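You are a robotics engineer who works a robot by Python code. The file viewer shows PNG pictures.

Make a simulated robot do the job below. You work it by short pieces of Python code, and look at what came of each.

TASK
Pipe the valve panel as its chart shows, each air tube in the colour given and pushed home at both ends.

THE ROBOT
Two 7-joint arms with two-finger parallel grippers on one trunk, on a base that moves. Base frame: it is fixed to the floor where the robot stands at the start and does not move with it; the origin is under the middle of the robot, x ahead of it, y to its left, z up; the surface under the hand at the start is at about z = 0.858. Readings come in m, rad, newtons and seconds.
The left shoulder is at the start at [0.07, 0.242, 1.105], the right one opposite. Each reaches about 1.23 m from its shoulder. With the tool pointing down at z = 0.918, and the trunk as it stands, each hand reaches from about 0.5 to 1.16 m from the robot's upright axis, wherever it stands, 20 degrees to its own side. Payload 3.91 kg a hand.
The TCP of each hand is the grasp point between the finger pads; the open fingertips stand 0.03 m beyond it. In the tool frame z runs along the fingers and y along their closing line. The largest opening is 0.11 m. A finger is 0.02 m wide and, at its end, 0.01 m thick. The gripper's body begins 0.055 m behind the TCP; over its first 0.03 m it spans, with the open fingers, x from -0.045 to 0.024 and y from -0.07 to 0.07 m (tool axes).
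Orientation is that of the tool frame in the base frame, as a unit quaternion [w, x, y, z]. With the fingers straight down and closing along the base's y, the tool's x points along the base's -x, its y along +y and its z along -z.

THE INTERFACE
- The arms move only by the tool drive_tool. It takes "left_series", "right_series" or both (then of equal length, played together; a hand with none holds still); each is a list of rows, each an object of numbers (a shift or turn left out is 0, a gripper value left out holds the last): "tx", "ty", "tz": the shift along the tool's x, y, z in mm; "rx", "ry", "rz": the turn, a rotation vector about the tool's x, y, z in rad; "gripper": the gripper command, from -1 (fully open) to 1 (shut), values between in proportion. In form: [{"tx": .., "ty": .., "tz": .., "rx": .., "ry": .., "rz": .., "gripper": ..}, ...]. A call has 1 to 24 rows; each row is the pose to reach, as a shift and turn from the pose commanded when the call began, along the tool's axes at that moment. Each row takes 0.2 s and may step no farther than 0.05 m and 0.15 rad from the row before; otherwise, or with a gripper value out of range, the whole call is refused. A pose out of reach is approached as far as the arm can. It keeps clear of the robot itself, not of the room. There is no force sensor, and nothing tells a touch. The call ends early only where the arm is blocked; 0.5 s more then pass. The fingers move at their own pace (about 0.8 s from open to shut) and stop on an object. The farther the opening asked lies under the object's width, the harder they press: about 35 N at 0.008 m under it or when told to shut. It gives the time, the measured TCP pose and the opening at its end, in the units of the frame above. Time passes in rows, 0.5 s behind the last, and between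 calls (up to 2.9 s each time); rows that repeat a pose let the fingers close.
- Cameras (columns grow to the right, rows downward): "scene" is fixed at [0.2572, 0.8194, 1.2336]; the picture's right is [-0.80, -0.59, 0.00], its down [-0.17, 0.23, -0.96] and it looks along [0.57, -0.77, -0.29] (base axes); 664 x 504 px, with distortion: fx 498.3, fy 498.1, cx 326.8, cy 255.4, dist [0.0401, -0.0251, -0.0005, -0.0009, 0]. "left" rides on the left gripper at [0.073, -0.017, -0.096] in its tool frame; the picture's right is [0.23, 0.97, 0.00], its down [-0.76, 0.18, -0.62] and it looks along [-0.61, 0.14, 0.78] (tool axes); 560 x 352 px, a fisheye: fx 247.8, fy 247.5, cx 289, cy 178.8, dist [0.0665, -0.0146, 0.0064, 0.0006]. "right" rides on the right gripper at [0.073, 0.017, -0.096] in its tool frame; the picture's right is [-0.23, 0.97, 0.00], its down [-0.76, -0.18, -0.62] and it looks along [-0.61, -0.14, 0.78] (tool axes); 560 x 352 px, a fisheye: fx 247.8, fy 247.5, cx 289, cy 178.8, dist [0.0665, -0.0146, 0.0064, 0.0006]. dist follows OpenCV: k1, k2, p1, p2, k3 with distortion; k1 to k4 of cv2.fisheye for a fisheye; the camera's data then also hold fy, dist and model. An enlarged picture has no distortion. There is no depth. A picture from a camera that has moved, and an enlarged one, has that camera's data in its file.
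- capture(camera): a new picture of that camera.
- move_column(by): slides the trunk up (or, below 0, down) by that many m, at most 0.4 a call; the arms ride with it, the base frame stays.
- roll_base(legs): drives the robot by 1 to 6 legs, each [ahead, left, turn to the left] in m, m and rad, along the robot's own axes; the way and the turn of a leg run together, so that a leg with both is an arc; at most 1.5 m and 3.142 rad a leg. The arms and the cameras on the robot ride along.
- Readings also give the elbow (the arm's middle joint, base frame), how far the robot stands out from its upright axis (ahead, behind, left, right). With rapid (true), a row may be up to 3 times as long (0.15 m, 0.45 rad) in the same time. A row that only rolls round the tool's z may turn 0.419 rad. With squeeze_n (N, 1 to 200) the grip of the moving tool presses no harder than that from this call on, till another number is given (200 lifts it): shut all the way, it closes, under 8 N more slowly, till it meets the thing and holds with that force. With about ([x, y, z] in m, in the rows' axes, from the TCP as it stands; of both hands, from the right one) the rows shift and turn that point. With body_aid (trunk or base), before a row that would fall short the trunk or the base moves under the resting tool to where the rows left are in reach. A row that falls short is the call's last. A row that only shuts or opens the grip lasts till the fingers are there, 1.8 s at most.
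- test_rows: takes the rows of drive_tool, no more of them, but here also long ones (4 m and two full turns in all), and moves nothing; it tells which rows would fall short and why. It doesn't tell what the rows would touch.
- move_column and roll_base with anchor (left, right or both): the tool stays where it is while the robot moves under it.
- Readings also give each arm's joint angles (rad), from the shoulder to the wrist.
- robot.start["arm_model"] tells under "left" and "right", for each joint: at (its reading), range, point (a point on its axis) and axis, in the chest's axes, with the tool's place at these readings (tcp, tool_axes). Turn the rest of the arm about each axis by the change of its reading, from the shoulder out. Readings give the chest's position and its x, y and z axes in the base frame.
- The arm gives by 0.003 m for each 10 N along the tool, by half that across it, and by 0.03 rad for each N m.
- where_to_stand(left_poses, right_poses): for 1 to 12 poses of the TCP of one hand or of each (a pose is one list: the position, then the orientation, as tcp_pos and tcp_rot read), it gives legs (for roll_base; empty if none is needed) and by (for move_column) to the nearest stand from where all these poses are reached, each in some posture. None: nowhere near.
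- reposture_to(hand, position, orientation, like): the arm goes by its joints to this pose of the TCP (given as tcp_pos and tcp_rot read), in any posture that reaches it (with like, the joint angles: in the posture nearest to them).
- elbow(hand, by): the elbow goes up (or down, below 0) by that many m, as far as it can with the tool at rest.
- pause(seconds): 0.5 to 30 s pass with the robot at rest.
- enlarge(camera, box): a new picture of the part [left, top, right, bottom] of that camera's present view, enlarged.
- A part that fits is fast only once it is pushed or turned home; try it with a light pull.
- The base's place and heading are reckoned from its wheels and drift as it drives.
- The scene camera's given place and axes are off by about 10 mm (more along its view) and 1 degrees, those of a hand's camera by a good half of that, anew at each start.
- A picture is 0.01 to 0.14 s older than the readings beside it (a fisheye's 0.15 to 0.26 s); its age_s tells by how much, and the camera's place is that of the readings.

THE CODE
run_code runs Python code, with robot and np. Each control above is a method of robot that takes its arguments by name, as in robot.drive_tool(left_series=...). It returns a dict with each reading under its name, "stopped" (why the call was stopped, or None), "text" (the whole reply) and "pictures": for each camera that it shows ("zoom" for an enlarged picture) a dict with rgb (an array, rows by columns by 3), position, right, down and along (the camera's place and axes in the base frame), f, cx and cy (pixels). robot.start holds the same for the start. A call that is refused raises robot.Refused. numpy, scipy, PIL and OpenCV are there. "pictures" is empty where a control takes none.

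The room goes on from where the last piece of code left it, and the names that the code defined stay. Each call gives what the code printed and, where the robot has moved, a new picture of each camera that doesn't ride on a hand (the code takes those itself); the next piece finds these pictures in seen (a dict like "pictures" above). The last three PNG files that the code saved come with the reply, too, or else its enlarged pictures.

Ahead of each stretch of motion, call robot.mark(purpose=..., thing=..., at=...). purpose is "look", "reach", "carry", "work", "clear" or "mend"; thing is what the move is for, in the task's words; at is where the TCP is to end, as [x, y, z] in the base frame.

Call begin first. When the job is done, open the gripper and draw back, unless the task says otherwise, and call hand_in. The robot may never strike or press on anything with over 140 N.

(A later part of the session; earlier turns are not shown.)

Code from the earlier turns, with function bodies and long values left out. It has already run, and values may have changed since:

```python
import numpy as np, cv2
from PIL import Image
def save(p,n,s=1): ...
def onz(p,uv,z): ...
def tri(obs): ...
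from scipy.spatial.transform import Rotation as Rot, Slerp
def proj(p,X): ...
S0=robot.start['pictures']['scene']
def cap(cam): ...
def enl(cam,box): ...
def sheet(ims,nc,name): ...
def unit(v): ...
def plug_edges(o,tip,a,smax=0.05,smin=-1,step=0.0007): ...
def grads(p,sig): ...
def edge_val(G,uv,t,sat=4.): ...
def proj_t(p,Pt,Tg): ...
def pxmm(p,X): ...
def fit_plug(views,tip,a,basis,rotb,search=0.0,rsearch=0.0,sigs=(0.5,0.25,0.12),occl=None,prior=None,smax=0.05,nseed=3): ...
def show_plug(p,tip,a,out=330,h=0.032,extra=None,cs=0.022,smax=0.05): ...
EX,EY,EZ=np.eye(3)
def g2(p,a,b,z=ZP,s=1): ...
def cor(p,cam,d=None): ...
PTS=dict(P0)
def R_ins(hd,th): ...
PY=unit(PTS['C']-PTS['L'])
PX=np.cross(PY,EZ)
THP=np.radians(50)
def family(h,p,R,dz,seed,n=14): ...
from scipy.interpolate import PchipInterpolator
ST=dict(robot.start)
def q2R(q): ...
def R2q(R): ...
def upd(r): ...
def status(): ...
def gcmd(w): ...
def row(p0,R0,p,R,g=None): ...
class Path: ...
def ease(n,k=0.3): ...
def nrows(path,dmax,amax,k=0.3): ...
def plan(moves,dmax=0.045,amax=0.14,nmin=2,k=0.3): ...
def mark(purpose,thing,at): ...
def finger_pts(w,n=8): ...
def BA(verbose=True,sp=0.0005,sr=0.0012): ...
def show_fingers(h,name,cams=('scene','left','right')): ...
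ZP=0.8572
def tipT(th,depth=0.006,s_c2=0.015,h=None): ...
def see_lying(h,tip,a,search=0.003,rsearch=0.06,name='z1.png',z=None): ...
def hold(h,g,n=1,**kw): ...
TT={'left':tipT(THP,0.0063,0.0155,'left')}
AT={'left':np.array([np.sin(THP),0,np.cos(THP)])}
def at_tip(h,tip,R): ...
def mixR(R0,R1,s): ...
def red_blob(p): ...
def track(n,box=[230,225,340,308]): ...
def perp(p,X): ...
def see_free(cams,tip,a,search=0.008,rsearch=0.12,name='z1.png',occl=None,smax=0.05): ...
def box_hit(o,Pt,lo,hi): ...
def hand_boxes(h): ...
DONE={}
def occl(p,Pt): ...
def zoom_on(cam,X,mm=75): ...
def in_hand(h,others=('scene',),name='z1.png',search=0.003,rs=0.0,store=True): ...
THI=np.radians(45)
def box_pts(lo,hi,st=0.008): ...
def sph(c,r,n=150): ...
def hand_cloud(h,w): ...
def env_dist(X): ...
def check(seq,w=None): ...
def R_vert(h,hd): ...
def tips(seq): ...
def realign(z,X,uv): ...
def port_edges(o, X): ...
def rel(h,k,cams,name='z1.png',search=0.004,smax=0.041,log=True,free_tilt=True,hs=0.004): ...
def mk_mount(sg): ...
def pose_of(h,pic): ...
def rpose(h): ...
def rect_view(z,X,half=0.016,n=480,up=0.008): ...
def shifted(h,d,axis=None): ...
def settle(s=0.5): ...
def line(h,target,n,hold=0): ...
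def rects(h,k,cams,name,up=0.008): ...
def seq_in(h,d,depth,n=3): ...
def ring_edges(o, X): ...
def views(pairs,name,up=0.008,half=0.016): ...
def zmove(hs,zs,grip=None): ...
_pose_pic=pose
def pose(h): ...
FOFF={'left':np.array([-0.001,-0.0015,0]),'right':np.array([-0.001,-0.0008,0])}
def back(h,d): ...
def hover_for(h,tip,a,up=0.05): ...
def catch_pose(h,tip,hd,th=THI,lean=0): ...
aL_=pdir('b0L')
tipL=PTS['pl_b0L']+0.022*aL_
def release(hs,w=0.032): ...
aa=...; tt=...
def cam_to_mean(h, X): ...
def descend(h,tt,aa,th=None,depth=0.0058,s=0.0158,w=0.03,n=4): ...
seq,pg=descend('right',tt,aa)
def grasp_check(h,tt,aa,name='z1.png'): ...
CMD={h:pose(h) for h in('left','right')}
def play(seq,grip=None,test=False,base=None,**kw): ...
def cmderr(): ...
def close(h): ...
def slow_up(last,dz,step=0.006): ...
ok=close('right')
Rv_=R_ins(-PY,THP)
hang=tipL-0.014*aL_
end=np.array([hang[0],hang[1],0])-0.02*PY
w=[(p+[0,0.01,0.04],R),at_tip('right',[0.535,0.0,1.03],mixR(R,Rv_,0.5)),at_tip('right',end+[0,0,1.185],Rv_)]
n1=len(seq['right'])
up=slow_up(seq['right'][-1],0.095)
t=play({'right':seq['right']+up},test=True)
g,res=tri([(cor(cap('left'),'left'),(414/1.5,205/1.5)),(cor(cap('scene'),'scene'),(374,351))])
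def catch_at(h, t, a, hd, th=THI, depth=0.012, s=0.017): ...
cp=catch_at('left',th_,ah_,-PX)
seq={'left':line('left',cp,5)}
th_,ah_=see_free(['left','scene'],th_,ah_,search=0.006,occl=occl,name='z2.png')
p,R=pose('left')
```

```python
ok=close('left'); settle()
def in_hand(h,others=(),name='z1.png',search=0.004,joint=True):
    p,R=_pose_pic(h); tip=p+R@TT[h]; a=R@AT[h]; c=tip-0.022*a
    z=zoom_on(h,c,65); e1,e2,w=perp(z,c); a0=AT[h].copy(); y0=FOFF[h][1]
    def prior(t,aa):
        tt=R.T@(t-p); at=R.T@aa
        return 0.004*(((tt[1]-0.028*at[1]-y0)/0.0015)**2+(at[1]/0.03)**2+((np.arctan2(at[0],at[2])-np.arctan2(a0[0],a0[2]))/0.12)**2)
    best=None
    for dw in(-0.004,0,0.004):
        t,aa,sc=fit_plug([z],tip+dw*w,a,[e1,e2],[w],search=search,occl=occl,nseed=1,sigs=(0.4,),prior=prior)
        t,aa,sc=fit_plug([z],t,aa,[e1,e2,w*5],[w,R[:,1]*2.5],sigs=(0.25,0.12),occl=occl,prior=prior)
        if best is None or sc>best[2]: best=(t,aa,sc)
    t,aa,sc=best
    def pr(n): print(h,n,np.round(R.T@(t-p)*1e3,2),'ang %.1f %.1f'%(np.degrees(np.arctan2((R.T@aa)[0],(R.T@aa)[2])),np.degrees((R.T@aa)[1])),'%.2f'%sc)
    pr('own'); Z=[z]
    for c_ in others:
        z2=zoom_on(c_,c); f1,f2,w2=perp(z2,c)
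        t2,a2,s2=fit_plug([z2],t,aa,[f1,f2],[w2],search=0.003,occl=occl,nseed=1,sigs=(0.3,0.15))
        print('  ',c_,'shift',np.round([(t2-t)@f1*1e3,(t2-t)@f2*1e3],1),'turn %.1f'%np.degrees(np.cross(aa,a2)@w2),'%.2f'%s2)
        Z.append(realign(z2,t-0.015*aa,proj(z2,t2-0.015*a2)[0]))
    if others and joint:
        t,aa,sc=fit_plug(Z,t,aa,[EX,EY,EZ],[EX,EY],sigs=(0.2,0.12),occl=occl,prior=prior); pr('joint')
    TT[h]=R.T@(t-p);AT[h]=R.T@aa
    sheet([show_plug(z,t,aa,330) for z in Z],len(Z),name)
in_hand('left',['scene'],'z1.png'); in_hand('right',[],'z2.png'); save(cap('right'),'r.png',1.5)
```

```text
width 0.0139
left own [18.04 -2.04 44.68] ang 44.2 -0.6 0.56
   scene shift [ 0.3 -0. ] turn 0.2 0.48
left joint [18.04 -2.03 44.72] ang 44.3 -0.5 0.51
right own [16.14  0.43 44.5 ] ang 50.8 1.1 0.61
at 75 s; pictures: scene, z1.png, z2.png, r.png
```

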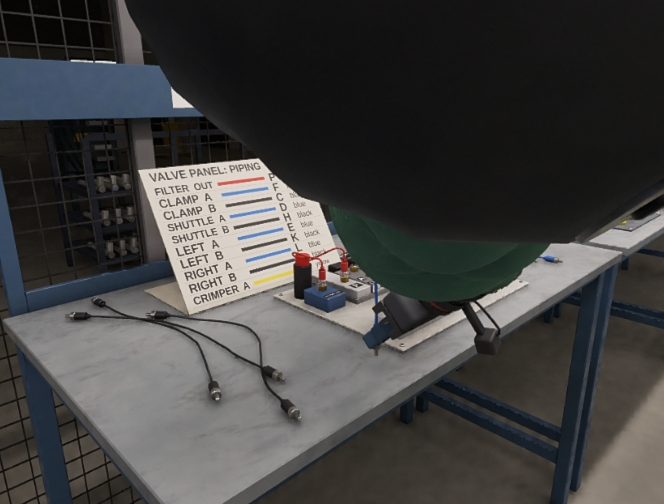

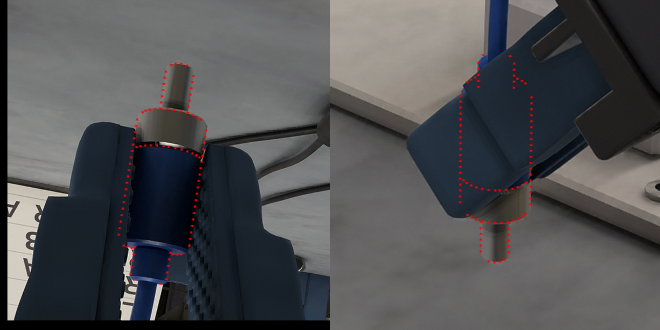

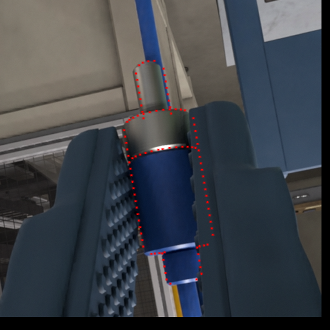

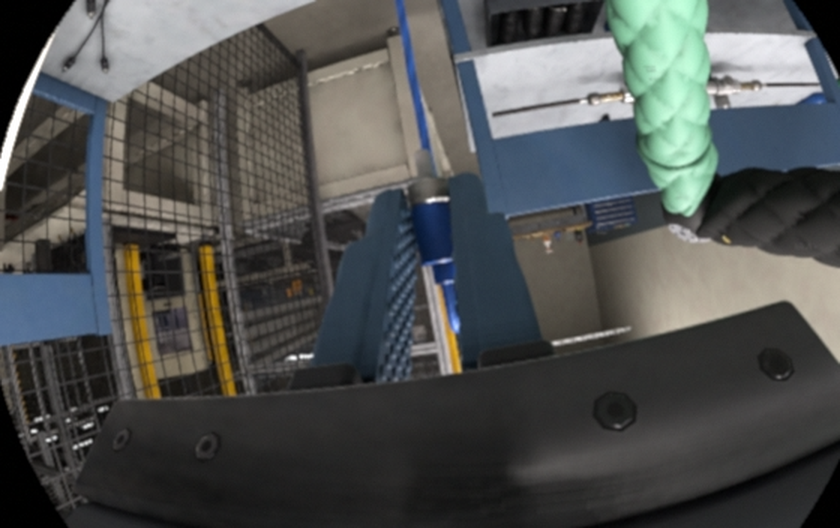

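```python
FOFF={'left':np.array([-0.001,-0.0018,0]),'right':np.array([-0.001,-0.0002,0])}
def plan(moves,dmax=0.045,amax=0.14,nmin=2,k=0.3,sync=True):
    paths={h:Path([pose(h)]+list(w)) for h,w in moves.items()}
    if sync and len(paths)==2 and len(moves['left'])==len(moves['right']):
        d=np.max([np.maximum(np.linalg.norm(np.diff(s.P,axis=0),axis=1),(s.R[:-1].inv()*s.R[1:]).magnitude()*0.3) for s in paths.values()],axis=0)+1e-6
        u=np.r_[0,np.cumsum(d)]/d.sum()
        for s in paths.values(): s.u=u; s.f=PchipInterpolator(u,s.P); s.sl=Slerp(u,s.R)
    n=max([nmin]+[nrows(p,dmax,amax,k) for p in paths.values()])
    return {h:list(zip(*p.at(ease(n,k)[1:]))) for h,p in paths.items()}
def R_vert(h,hd):
    a=AT[h]*[1,0.5,1]; R=R_ins(hd,np.arctan2(a[0],a[2])); v=R@unit(a); ax=np.cross(v,-EZ)
    return Rot.from_rotvec(ax).as_matrix()@R
kL,kR='F','CLA'
RR=R_vert('right',-PY); RL=R_vert('left',-PX)
wL=[at_tip('left',[0.60,0.2,0.96],RL),at_tip('left',PTS[kL]+[0.008,0.05,0.12],RL),at_tip('left',PTS[kL]+[0.002,0.01,0.045],RL),at_tip('left',PTS[kL]+[0,0,0.007],RL)]
wR=[at_tip('right',[0.70,0.16,1.24],RR),at_tip('right',PTS[kR]+[0.005,0.045,0.15],RR),at_tip('right',PTS[kR]+[0.001,0.008,0.05],RR),at_tip('right',PTS[kR]+[0,0,0.007],RR)]
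seq=plan({'left':wL,'right':wR},dmax=0.035); check(seq); tips(seq); t=play(seq,test=True); print(t)
if 'every row' in t:
    mark('carry','blue air tube',wR[-1][0]); play(seq); settle(); status(); cmderr()
    save(enl('scene',[280,225,440,346]),'z3.png')
    dL,aL=rel('left',kL,['left','scene'],'z1.png')
    dR,aR=rel('right',kR,['right','scene','left'],'z2.png')
```

```text
n 26 {'lblocks': (0.033, 25), 'lports': (0.023, 25), 'ljm': (0.146, 9), 'rblocks': (0.028, 25), 'rports': (0.021, 25), 'hands': (0.09, 25), 'arms': (0.141, 25)}
boot span [0.377 0.376 0.372 0.365 0.356 0.344 0.33  0.315 0.3   0.283 0.263 0.24  0.218 0.196 0.178 0.164 0.155 0.151 0.151 0.152 0.152 0.152 0.153 0.153
 0.153 0.153]
every row is in reach
left [ 0.6116 -0.0322  0.9527] [ 0.377  0.08   0.922 -0.029] w 0.0139 q [ 1.14  0.52 -1.81  2.14  0.21 -1.44  1.66] el [0.51 0.48 1.19]
right [ 0.777  -0.075   0.9503] [ 0.331 -0.583  0.69   0.272] w 0.0138 q [ 1.04  0.77 -1.47  1.7   1.77 -0.61 -0.83] el [ 0.43 -0.59  1.2 ]
t 82.7 chest [0.0128, -0.001, 1.4023]
left meas-cmd [ 0.8 -2.2 -0.3] [-1.5  3.7 -0.6]
right meas-cmd [-0.4 -0.6  0.2] [ 0.2 -6.2 -2.9]
  left hole 0.89 off [-1.8  0.3] plug 0.52 shift [-2.2  0. ]
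  scene hole 0.86 off [-0.1 -0. ] plug 0.71 shift [0.1 0.7]
  joint fit: tip-port [0.7  2.66 6.68] axis [-0.0166  0.0007 -0.9999] 0.61
left F tip-port mm [1.06 2.46 6.86] res [0.04 0.18] pred [2.1 0.2 6.5]
  right hole 1.02 off [-0.1 -1.2] plug 0.55 shift [ 0.9 -1. ]
  scene hole 0.90 off [-0.1 -0.1] plug 0.73 shift [ 0.6 -2.1]
left hole not found 0.11384167522192001
  joint fit: tip-port [ 1.97 -3.27  9.13] axis [-0.0078  0.0291 -0.9995] 0.62
right CLA tip-port mm [ 1.96 -3.76  9.14] res [0.04 0.17] pred [ 1.5 -1.9  7.6]
at 83 s; pictures: scene, z3.png, z1.png, z2.png
```

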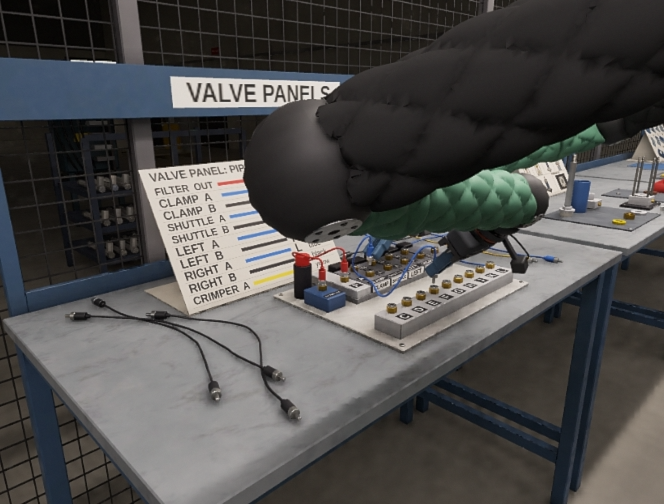

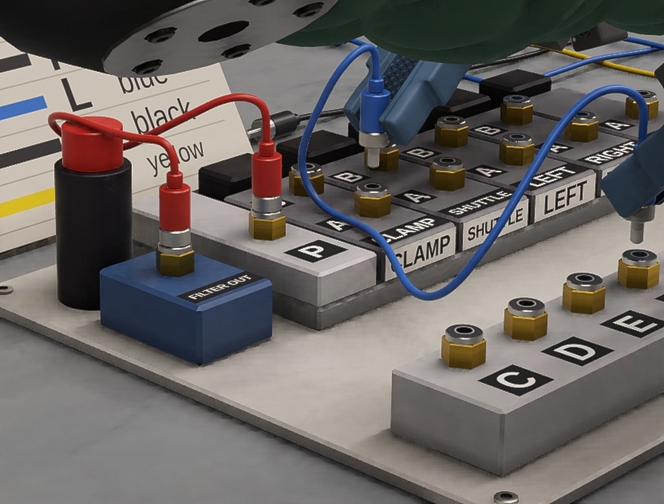

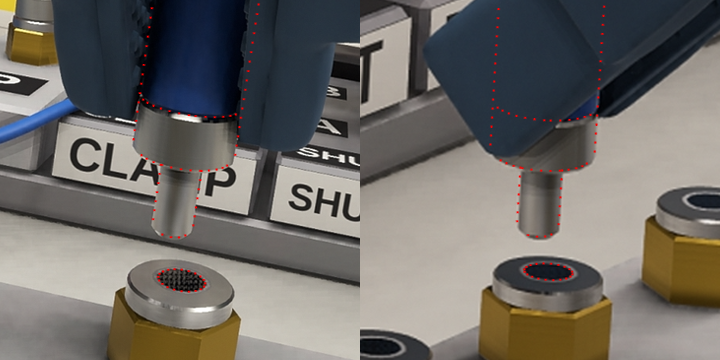

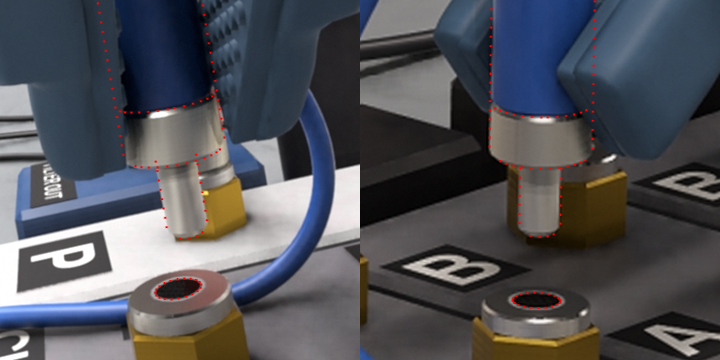

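```python
def lower(D,gap=0.0015):
    T={h:shifted(h,-d+[0,0,gap],a) for h,(d,a) in D.items()}
    play({h:line(h,T[h],3) for h in T}); settle()
def damp(a,lim=0.006): 
    return None if np.hypot(a[0],a[1])<lim else unit(a*[0.8,0.8,1])
mark('carry','blue air tube',pose('right')[0]-dR)
lower({'left':(dL,damp(aL)),'right':(dR,damp(aR))})
dL,aL=rel('left',kL,['left','scene'],'z1.png',hs=0.003,search=0.003)
dR,aR=rel('right',kR,['right','scene'],'z2.png',hs=0.003,search=0.003)
```

```text
left hole 0.61 off [-0.4  0.4] plug 0.61 shift [-1.3  0.4]
  scene hole 0.81 off [-0.1 -0. ] plug 0.70 shift [0.4 0.6]
  joint fit: tip-port [-0.96  0.77  1.87] axis [-0.0071 -0.001  -1.    ] 0.65
left F tip-port mm [-0.71  0.77  2.05] res [0.02 0.05] pred [ 0.4 -0.6  2.1]
  right hole 0.73 off [-1.3 -0.7] plug 0.61 shift [ 0.3 -0.5]
  scene hole 0.38 off [-0.2  0.1] plug 0.67 shift [ 1.1 -1.8]
  joint fit: tip-port [-0.8   0.71  0.49] axis [-0.0022  0.0104 -0.9999] 0.61
right CLA tip-port mm [-0.84  0.14  0.49] res [0.06 0.27] pred [-0.7  2.1 -0.7]
at 84 s; pictures: scene, z1.png, z2.png
```

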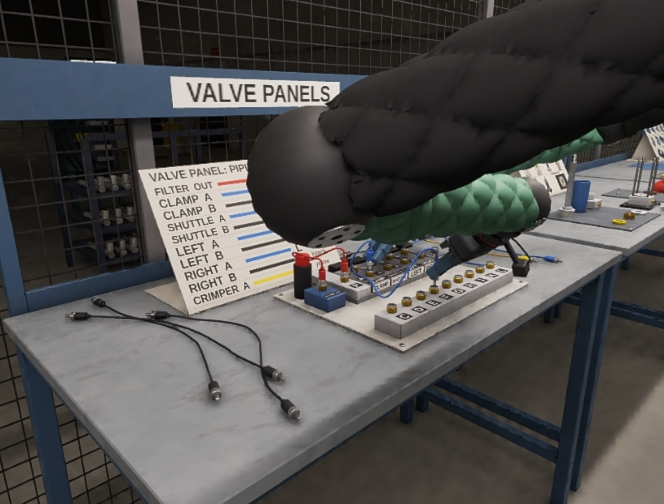

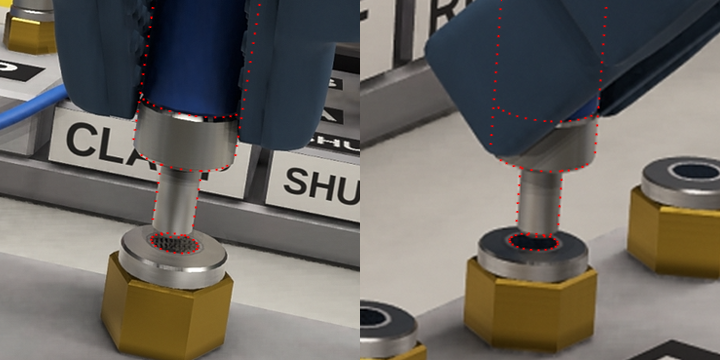

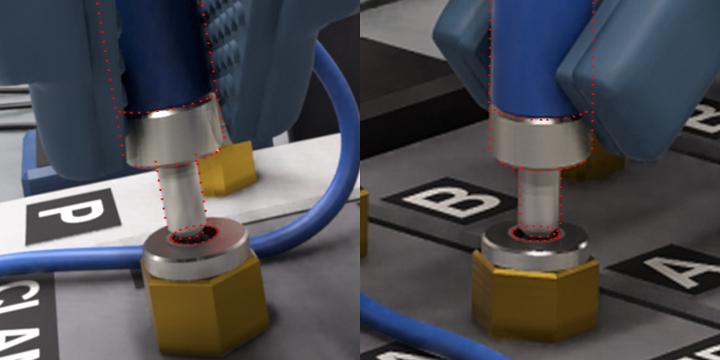

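```python
def start_in(D,depth=0.004,gain=0.8):
    S={h:seq_in(h,d*[gain,gain,1],depth) for h,d in D.items()}
    play(S); settle()
mark('work','blue air tube',pose('right')[0]-[0,0,0.0125])
start_in({'left':dL,'right':dR*[1,2.5,1]})
VP=lambda: [(kL,'left'),(kL,'scene'),(kR,'right'),(kR,'scene')]
views(VP(),'z1.png')
```

```text
at 86 s; pictures: scene, z1.png
```

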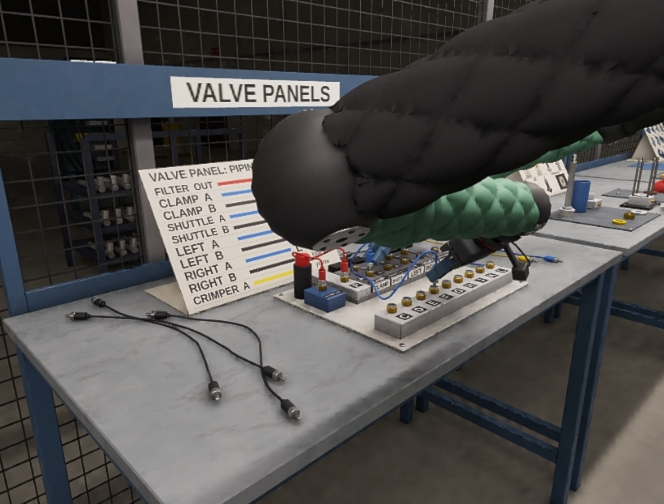

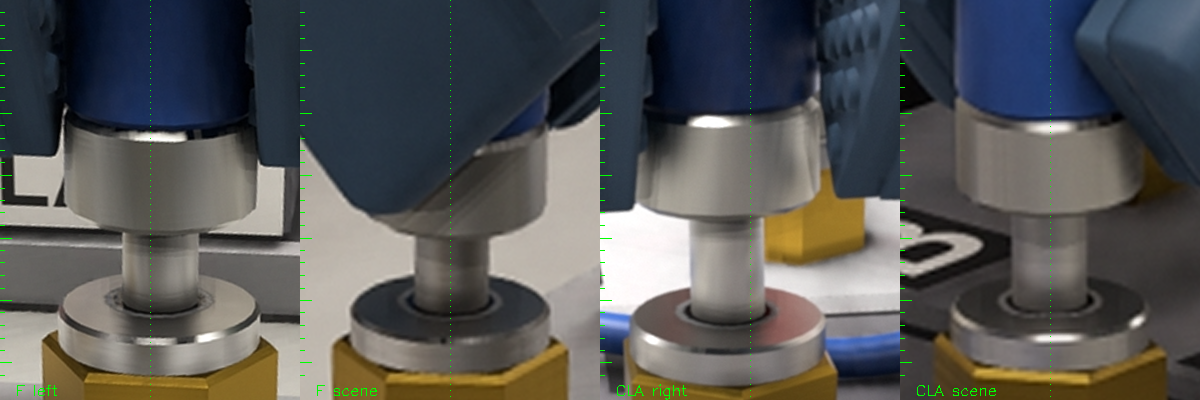

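```python
def ring_edges(o,X):
    v=o-X; e1=unit([v[0],v[1],0]); e2=np.cross(EZ,e1); Pt=[];Tg=[]
    for ph in np.linspace(-1.15,1.15,21):
        for r,dz in((0.0080,-0.0030),(0.0078,-0.0003)):
            Pt.append(X+r*(np.cos(ph)*e1+np.sin(ph)*e2)+dz*EZ);Tg.append(-np.sin(ph)*e1+np.cos(ph)*e2)
    for sg in(-1,1):
        for dz in np.linspace(-0.0026,-0.0005,10): Pt.append(X+sg*0.008*e2+dz*EZ);Tg.append(EZ)
    return np.array(Pt),np.array(Tg)
def ring_align(z,X,search=0.003):
    Pt,Tg=ring_edges(z['position'],X); uv,t=proj_t(z,Pt,Tg); s=pxmm(z,X); G=grads(z,max(0.8,round(0.2*s,1)))
    xs=np.arange(-search,search,0.0001)*1e3*s; D=np.stack(np.meshgrid(xs,xs),-1).reshape(-1,2)
    sc=edge_val(G,uv[None]+D[:,None],t[None]).mean(1); i=sc.argmax()
    return realign(z,X,proj(z,X)[0]+D[i]),sc[i],D[i]/s
def gap(k,cams,show=None):
    X=PTS[k]; out=[];ims=[]
    for c in cams:
        z=zoom_on(c,X+[0,0,0.014],60); z,s0,off=ring_align(z,X,0.003 if c!='scene' else 0.0005)
        G=grads(z,max(0.8,round(0.15*pxmm(z,X),1))); gs=np.arange(-0.001,0.0135,0.0001); S=[]
        for g in gs:
            Pt,Tg=plug_edges(z['position'],X+[0,0,g-0.012],-EZ,0.041,0.0119); m=occl(z,Pt)&(np.abs(Tg[:,2])<0.5)
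            if m.sum()<5: S.append(0);continue
            uv,t=proj_t(z,Pt[m],Tg[m]); S.append(edge_val(G,uv,t).mean())
        i=int(np.argmax(S)); out.append((gs[i],S[i],s0))
        im=rect_view(z,X,n=400)[0]; cv2.putText(im,'%s %s %.1f'%(k,c,gs[i]*1e3),(15,395),0,0.6,(0,255,0),2); ims.append(im)
    print(k,[(c,round(g*1e3,1),round(s,2),round(float(s0),2)) for c,(g,s,s0) in zip(cams,[[float(v) for v in o] for o in out])])
    return out,ims
def gaps(camsL=('left','scene'),camsR=('right','scene'),name='z1.png'):
    oL,i1=gap(kL,camsL); oR,i2=gap(kR,camsR); sheet(i1+i2,len(i1+i2),name)
    return {'left':float(np.mean([o[0] for o in oL])),'right':float(np.mean([o[0] for o in oR]))}
G=gaps(); print(G)
```

```text
F [('left', 8.6, 0.58, 0.61), ('scene', 7.9, 0.7, 0.72)]
CLA [('right', 10.0, 0.56, 0.6), ('scene', 9.6, 0.68, 0.66)]
{'left': 0.008250000000000004, 'right': 0.009800000000000005}
at 86 s; pictures: z1.png
```

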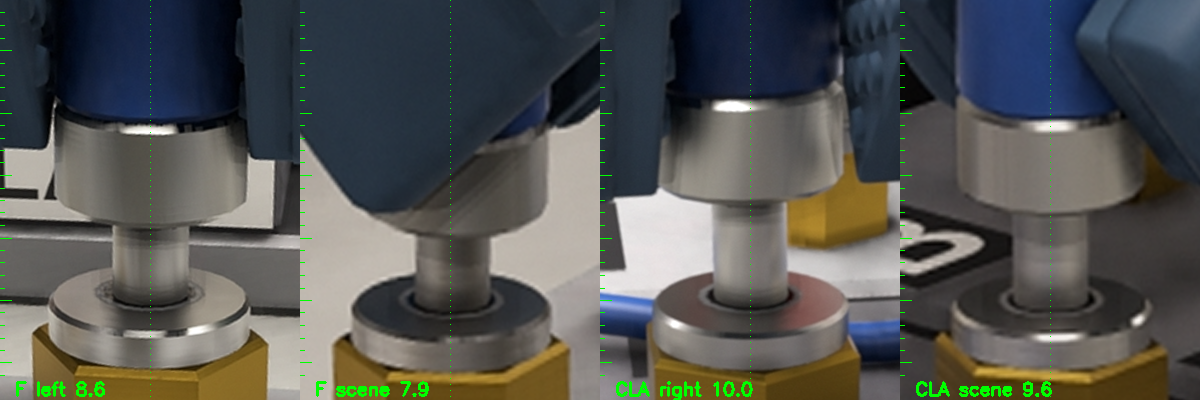

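```python
def push(G,over=0.0032):
    play({h:[(pose(h)[0]-[0,0,(g+over)*s],pose(h)[1]) for s in(0.25,0.55,0.8,0.95,1)] for h,g in G.items()}); settle()
def pull(hs,d=0.005):
    zmove(hs,[d*0.6,d]); settle()
mark('work','blue air tube',pose('right')[0]-[0,0,G['right']])
push(G); G=gaps()
if max(G.values())<0.0007:
    pull(['left','right']); G=gaps(name='z2.png')
```

```text
F [('left', -0.6, 0.66, 0.74), ('scene', 0.2, 0.75, 0.76)]
CLA [('right', -0.4, 0.7, 0.68), ('scene', 0.1, 0.7, 0.66)]
F [('left', 0.4, 0.61, 0.75), ('scene', 0.2, 0.76, 0.76)]
CLA [('right', 0.3, 0.66, 0.68), ('scene', 0.1, 0.69, 0.66)]
at 89 s; pictures: scene, z1.png, z2.png
```

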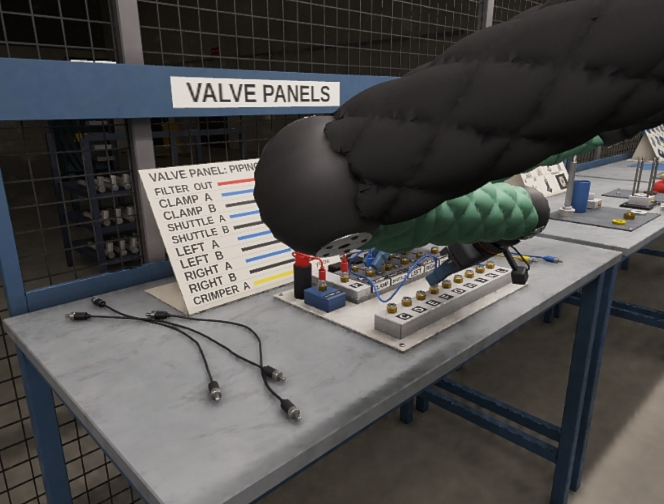

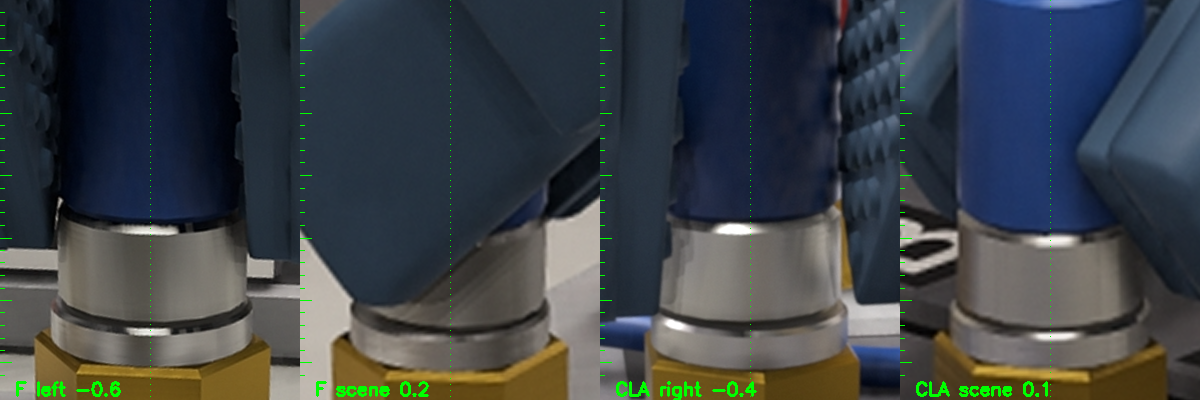

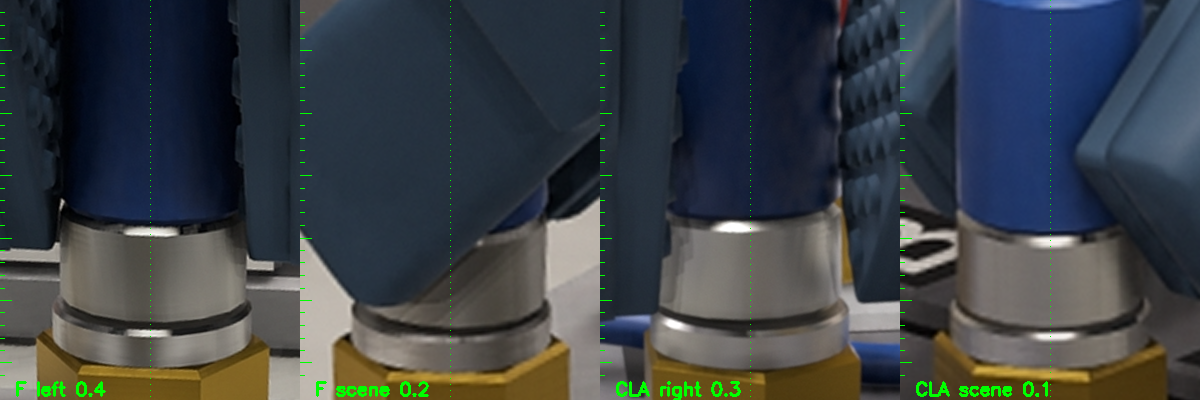

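```python
DONE.update(F='blue',CLA='blue')
z5=cor(enl('scene',[50,270,310,440]),'scene'); save(z5,'z1.png',1.5)
```

```text
at 89 s; pictures: z1.png
```

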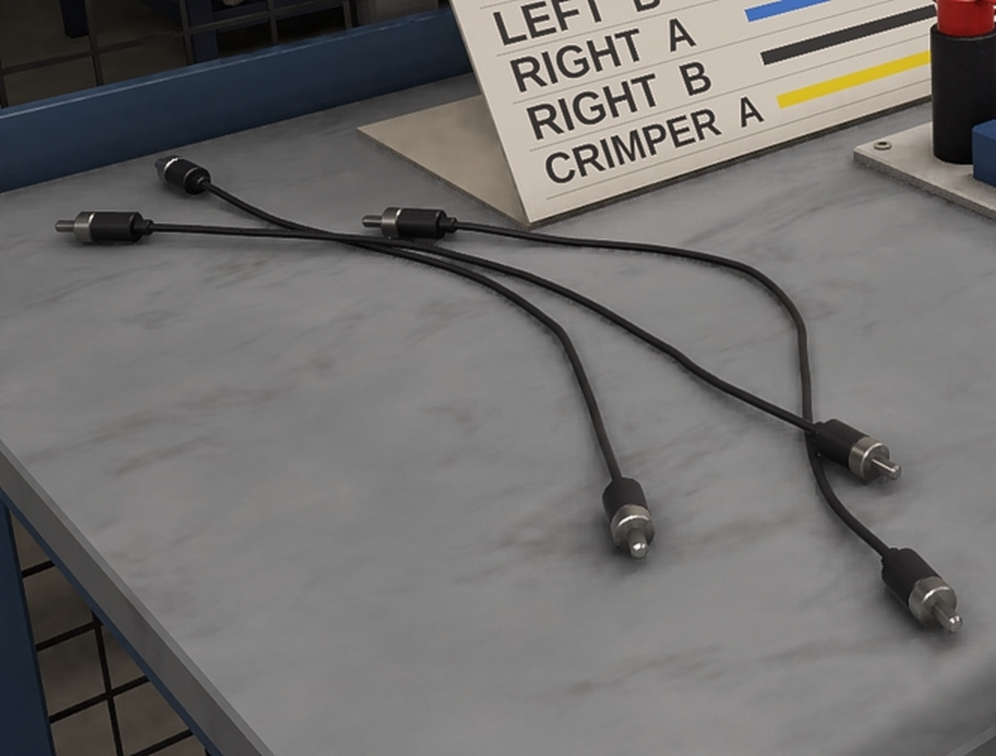

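```python
BK={};ims=[]
def fit_scene(z,a_,b_,s=1.5,search=0.006):
    t,a=g2(z,a_,b_,ZP,s); zz=zoom_on('scene',t-0.022*a,90)
    tt,aa,sc=fit_plug([zz],t,a,[EX,EY],[EZ],search=search,rsearch=0.18,nseed=2)
    return tt,aa,sc,zz
for k,(a_,b_) in {'k2n':((897,471),(815,428)),'k1n':((955,624),(886,552)),'k3n':((639,549),(617,478)),'k1f':((364,220),(456,226)),'k2f':((57,226),(150,227)),'k3f':((157,163),(208,186))}.items():
    tt,aa,sc,zz=fit_scene(z5,a_,b_); BK[k]=(tt,aa); print(k,tt,aa,round(sc,2)); ims.append(show_plug(zz,tt,aa,330,h=0.04))
sheet(ims,3,'z1.png')
print(onz(z5,np.array([(803,350),(809,420),(817,470),(835,505),(886,552)])/1.5,0.852))
```

```text
k2n [0.6905 0.3322 0.8572] [-0.9936  0.1132  0.    ] 0.48
k1n [0.6134 0.3927 0.8572] [-0.93    0.3677  0.    ] 0.55
k3n [0.7305 0.4242 0.8572] [-0.8398  0.5429  0.    ] 0.54
k1f [1.0571 0.307  0.8572] [0.8774 0.4798 0.    ] 0.59
k2f [1.1747 0.3984 0.8572] [0.8326 0.5538 0.    ] 0.53
k3f [1.2112 0.3251 0.8572] [ 0.9992 -0.0402  0.    ] 0.53
[[0.7949 0.2734 0.852 ]
 [0.7518 0.3156 0.852 ]
 [0.7233 0.3416 0.852 ]
 [0.7012 0.3557 0.852 ]
 [0.6658 0.3677 0.852 ]]
at 89 s; pictures: z1.png
```

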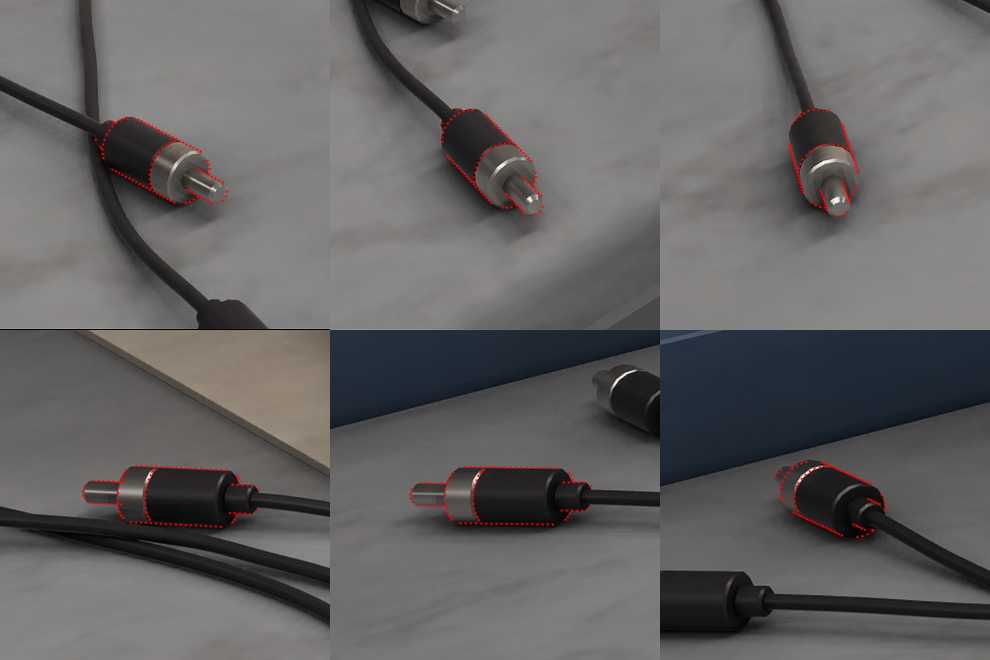

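```python
tt,aa=BK['k1n']; hv=hover_for('left',tt,aa)
def go_next(thing_old,thing_new,mk,grip=None,dry=False,w=None):
    if not dry:
        b={h:pose(h)[0] for h in('left','right')}
        mark('clear',thing_old,back('right',0.07)[0]); release(['left','right'])
        print('spring',{h:np.round((pose(h)[0]-b[h])*1e3,1) for h in b},ST['left_gripper_width'],ST['right_gripper_width'])
        assert min(ST['left_gripper_width'],ST['right_gripper_width'])>0.027
    mv=mk(); seq=plan(mv); check(seq,{'left':0.032,'right':0.032}); t=play(seq,test=True); print(t)
    if dry or 'every row' not in t: return False
    mark('reach',thing_new[0],mv[thing_new[1]][-1][0]-[0,0,0.05]); play(seq,grip=grip); settle(); status(); cmderr(); return True
def mk():
    bL=back('left',0.07); bR=back('right',0.07); cw=catch_pose('right',[0.81,0.03,1.03],-PY)
    return {'left':[bL,(np.array([0.585,0.17,1.02]),mixR(bL[1],hv[1],0.45)),hv],'right':[bR,(np.array([0.785,-0.07,1.05]),cw[1]),cw]}
go_next('blue air tube',('black air tube','left'),mk,dry=True)
```

```text
n 21 {'ltable': (0.051, 20), 'lblocks': (0.014, 0), 'lports': (0.006, 2), 'ljm': (0.234, 7), 'rtable': (0.053, 0), 'rblocks': (0.008, 0), 'rports': (0.007, 1), 'hands': (0.082, 0), 'arms': (0.137, 0)}
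every row is in reach
at 89 s; pictures: scene
```

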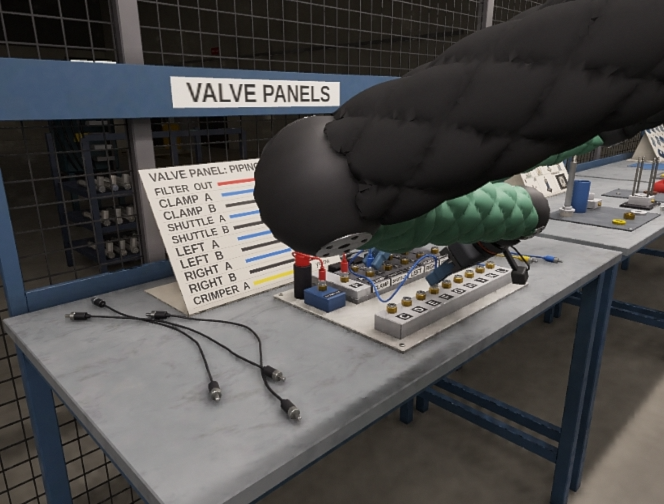

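```python
if go_next('blue air tube',('black air tube','left'),mk,grip={'right':{10:gcmd(0.06)}}):
    tt,aa=see_lying('left',tt,aa,search=0.004,rsearch=0.12)
    save(enl('scene',[270,215,480,360]),'z2.png'); save(cap('left'),'l.png',1.5)
```

```text
spring {'left': array([ 0.2, -1.1,  0.7]), 'right': array([0.4, 0.3, 0.6])} 0.0319 0.0317
n 21 {'ltable': (0.051, 20), 'lblocks': (0.015, 0), 'lports': (0.004, 2), 'ljm': (0.232, 7), 'rtable': (0.053, 0), 'rblocks': (0.008, 0), 'rports': (0.007, 0), 'hands': (0.081, 0), 'arms': (0.137, 0)}
every row is in reach
left [0.652  0.3797 0.9324] [-0.337  0.175  0.923  0.063] w 0.0319 q [ 1.31  0.89 -1.82  1.65  1.64 -1.77  0.42] el [0.42 0.64 1.3 ]
right [0.8052 0.0141 1.075 ] [ 0.293 -0.595  0.707  0.246] w 0.0597 q [ 1.27  0.65 -1.51  1.72  1.64 -0.74 -0.48] el [ 0.51 -0.54  1.27]
t 95.4 chest [0.0154, 0.0014, 1.4039]
left meas-cmd [-0.7 -1.8  0.4] [-1.2  5.2  4.7]
right meas-cmd [-2.2  1.3  0.6] [ 0.3 -4.2 -2.6]
plug [0.6128 0.3922 0.8572] [-0.9291  0.37    0.    ] score 0.51 free z [0.6127 0.3923 0.8565] 0.52
at 95 s; pictures: scene, z1.png, z2.png, l.png
```

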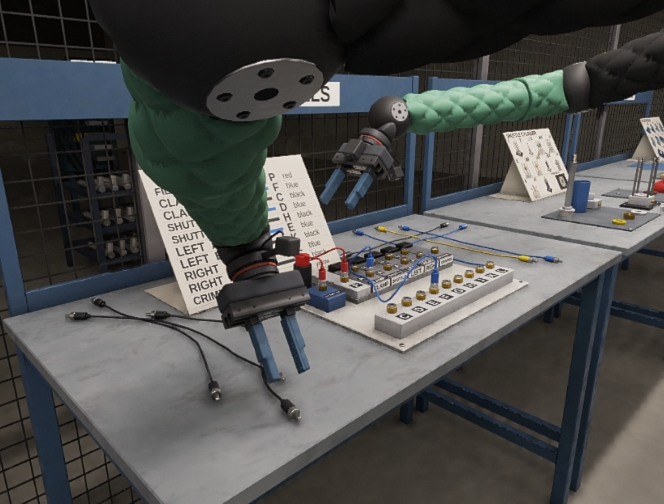

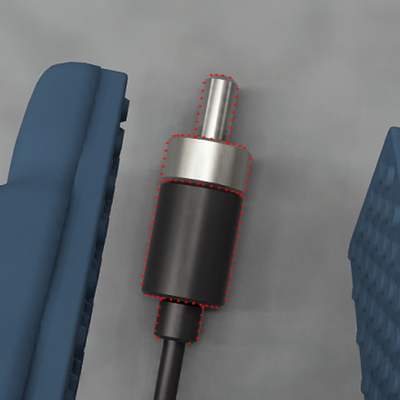

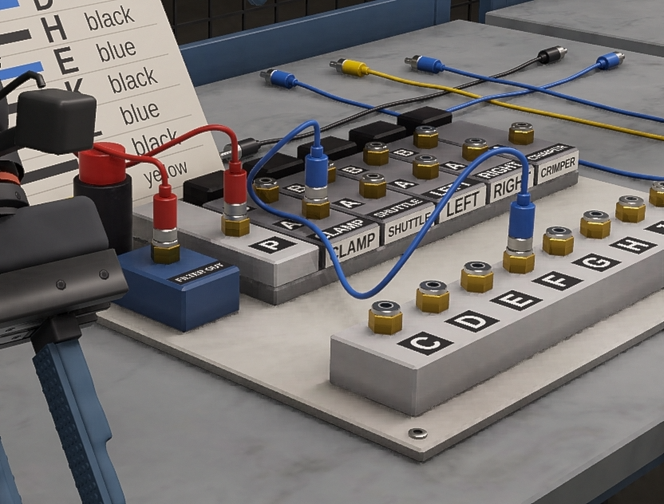

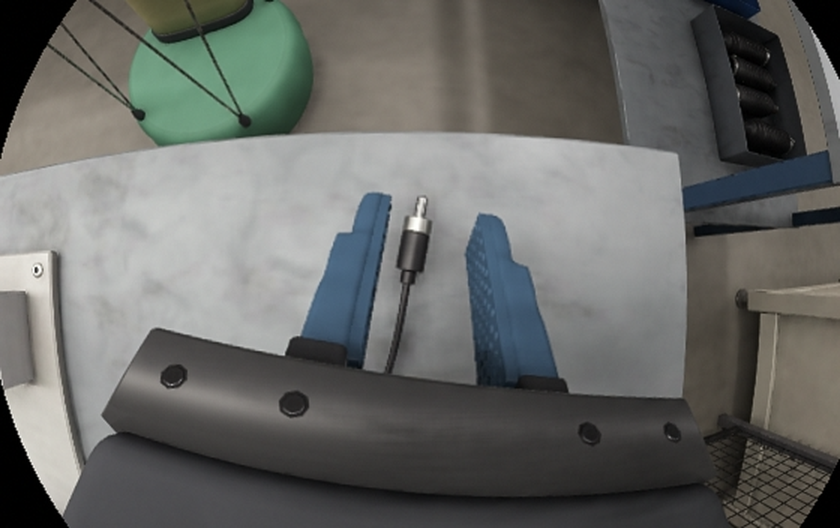

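```python
def grasp_check(h,tt,aa,name='z1.png'):
    zz=zoom_on(h,tt-0.022*aa,70)
    t,a,sc=fit_plug([zz],tt,aa,[EX,EY],[EZ],search=0.004,nseed=1,occl=occl)
    t,a,sc=fit_plug([zz],t,a,[EX,EY,EZ*3],[EZ],sigs=(0.25,0.12),occl=occl)
    p,R=_pose_pic(h); e=R@(R.T@(t-p)-TT[h]); c1=(pose(h)[0]+R@(np.array([-0.0096,0,0.03])+FOFF[h]))[2]
    print('plug minus wanted: along %.1f side %.1f up %.1f'%(e@aa*1e3,e@R[:,1]*1e3,e[2]*1e3),'score %.2f'%sc,'c1 z %.4f'%c1)
    Image.fromarray(show_plug(zz,t,a,300)).save(name)
    dz=0.5*(e[2]+(0.8514-c1))
    return np.array([e[0],e[1],dz]),e@aa
def pick(h,tt,aa,thing,w=0.03,**kw):
    seq,pg=descend(h,tt,aa,**kw); mark('reach',thing,pg); play(seq,grip={h:{0:gcmd(w)}} if abs(w-ST[h+'_gripper_width'])>0.0035 else None); settle()
    e,al=grasp_check(h,tt,aa)
    if e[2]<-0.0015 or abs(al)>0.002:
        print('correct',e); p,R=pose(h); e[2]=min(e[2],0); play({h:line(h,(p+e,R),2)}); settle(); e,al=grasp_check(h,tt,aa)
    if e[2]>-0.0018 and abs(al)<0.0025: return close(h)
    return False
ok=pick('left',tt,aa,'black air tube')
p,R=pose('left'); Rb=R_ins(-PX,THP)
w=[(p+[-0.005,-0.005,0.04],R),at_tip('left',[0.60,0.335,1.0],mixR(R,Rb,0.4)),at_tip('left',[0.655,0.295,1.175],Rb)]
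seq=plan({'left':w},dmax=0.03); check(seq); t=play(seq,test=True); print(t)
if ok and 'every row' in t:
    mark('carry','black air tube',w[-1][0]); play(seq); status()
    z5=cor(enl('scene',[50,270,310,440]),'scene'); save(z5,'z2.png',1.5); save(cap('right'),'r.png',1.5)
```

```text
plug minus wanted: along -0.9 side -1.2 up 0.7 score 0.46 c1 z 0.8494
width 0.0135
n 18 {'ltable': (0.0, 0), 'ljm': (0.069, 17), 'hands': (0.222, 5), 'arms': (0.219, 3)}
every row is in reach
left [0.6327 0.3012 1.218 ] [ 0.422  0.076  0.903 -0.035] w 0.0135 q [ 1.4   1.33 -1.54  2.46  0.63 -1.08  1.2 ] el [0.23 0.76 1.38]
right [0.8054 0.0138 1.0755] [ 0.293 -0.595  0.707  0.247] w 0.0597 q [ 1.26  0.65 -1.51  1.72  1.64 -0.74 -0.49] el [ 0.5  -0.54  1.27]
t 101.7 chest [0.0125, 0.0024, 1.4047]
at 102 s; pictures: scene, z1.png, z2.png, r.png
```

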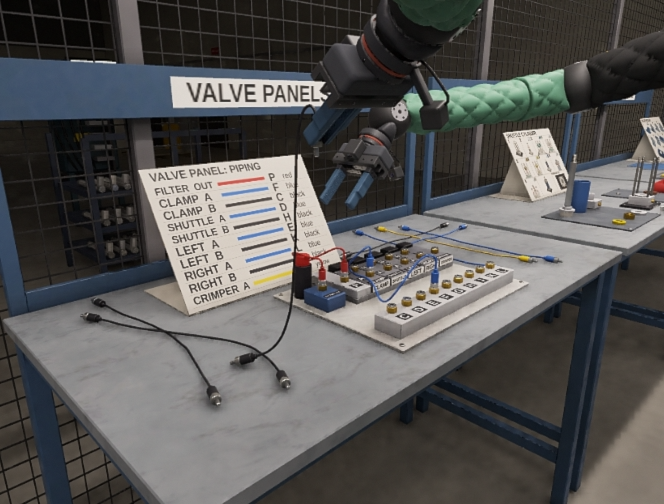

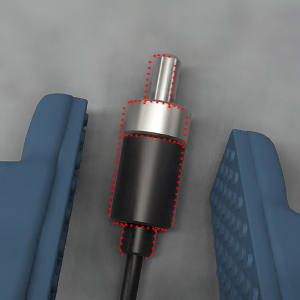

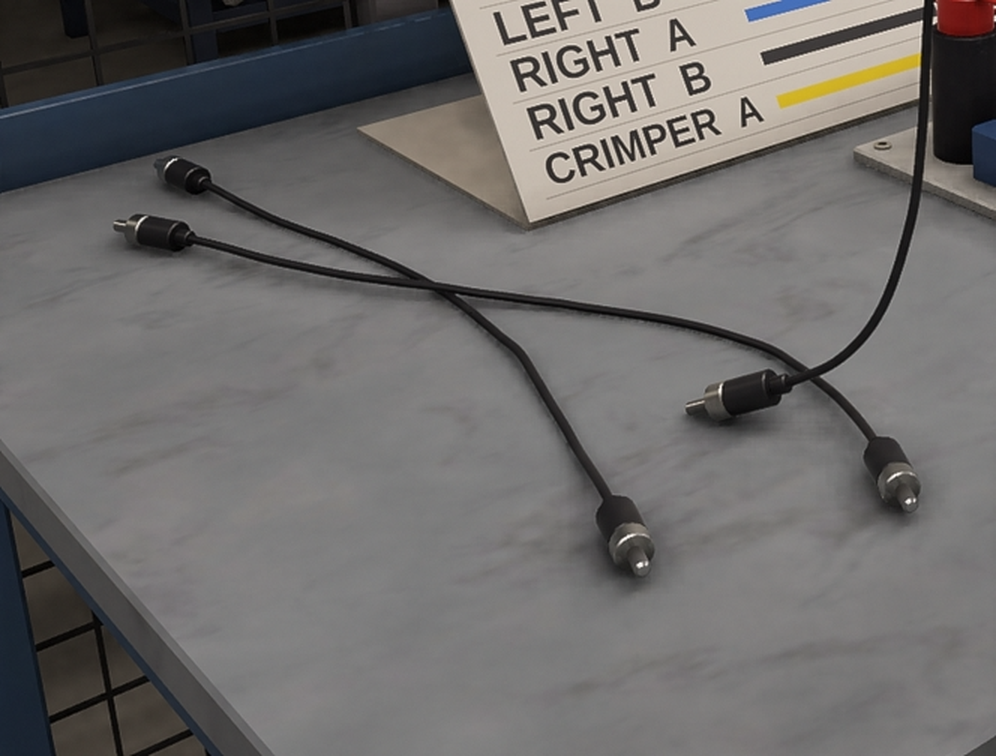

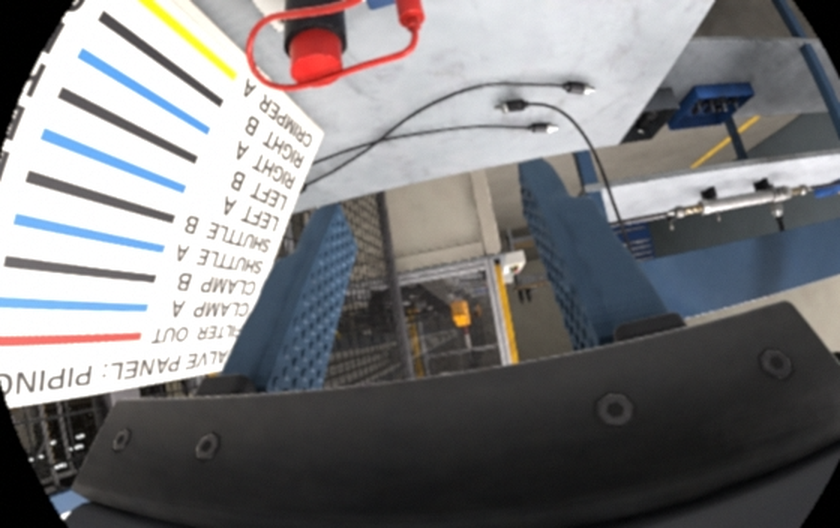

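```python
g,res=tri([(z5,(687/1.5,408/1.5)),(cor(cap('right'),'right'),(497/1.5,107/1.5))]); g2_,res2=tri([(z5,(790/1.5,381/1.5)),(cor(cap('right'),'right'),(528/1.5,104/1.5))]); print(g,res,g2_,res2)
tf,af=see_free(['scene','right'],g,unit(g-g2_),search=0.004,rsearch=0.06)
def stand_up(h,o,tf,af,hd_h,hd_o,ztop,z0=None,wait=0.045,zc=0.9,via=None):
    Rh=R_ins(hd_h,THP); hang=tf-0.014*af; end=np.array([hang[0],hang[1],0])+0.02*unit(hd_h)
    p,R=pose(h); zt=(p+R@TT[h])[2] if z0 is None else z0
    cw=catch_pose(o,np.array([hang[0],hang[1],zc+0.01])+wait*unit(hd_o),hd_o)
    seq=plan({h:[at_tip(h,end+[0,0,zt],Rh)],o:(via or [])+[cw]},dmax=0.04,sync=False)
    seq[h]=seq[h]+slow_up(seq[h][-1],ztop-zt,0.0065)
    return seq,hang
seq,hang=stand_up('left','right',tf,af,-PX,-PY,1.288,z0=1.19,via=[catch_pose('right',[0.79,0.2,0.99],-PY)]); check(seq); t=play(seq,test=True); print(t)
if 'every row' in t:
    mark('carry','black air tube',seq['left'][-1][0]); play(seq); status()
    ims=[]
    u,v=proj(cor(S0,'scene'),[hang[0],hang[1],0.92])[0]
    for i in range(6): ims.append(cv2.resize(enl('scene',[u-55,v-45,u+55,v+45])['rgb'],None,fx=.4,fy=.4))
    sheet(ims,3,'z2.png'); save(cap('right'),'r.png',1.5)
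```

```text
[0.7966 0.3378 0.8518] [0.0015 0.0015] [0.7584 0.3185 0.8687] [0. 0.]
view scores [np.float64(0.58), np.float64(0.67)] tri res mm [0. 0.]
plug [0.7981 0.3373 0.8515] [ 0.8525  0.3738 -0.3653] 0.68
n 29 {'ljm': (0.078, 0), 'hands': (0.146, 6), 'arms': (0.156, 9)}
every row is in reach
left [0.7433 0.3397 1.3291] [ 0.421  0.079  0.903 -0.036] w 0.0135 q [ 1.58  1.26 -1.46  2.22  0.96 -1.07  0.93] el [0.27 0.74 1.41]
right [0.7755 0.2705 0.9531] [ 0.293 -0.595  0.707  0.247] w 0.0597 q [ 1.18  0.22 -1.63  1.44  1.35 -0.6  -0.22] el [ 0.56 -0.32  1.2 ]
t 108.9 chest [0.0128, 0.005, 1.4061]
at 111 s; pictures: scene, z1.png, z2.png, r.png
```

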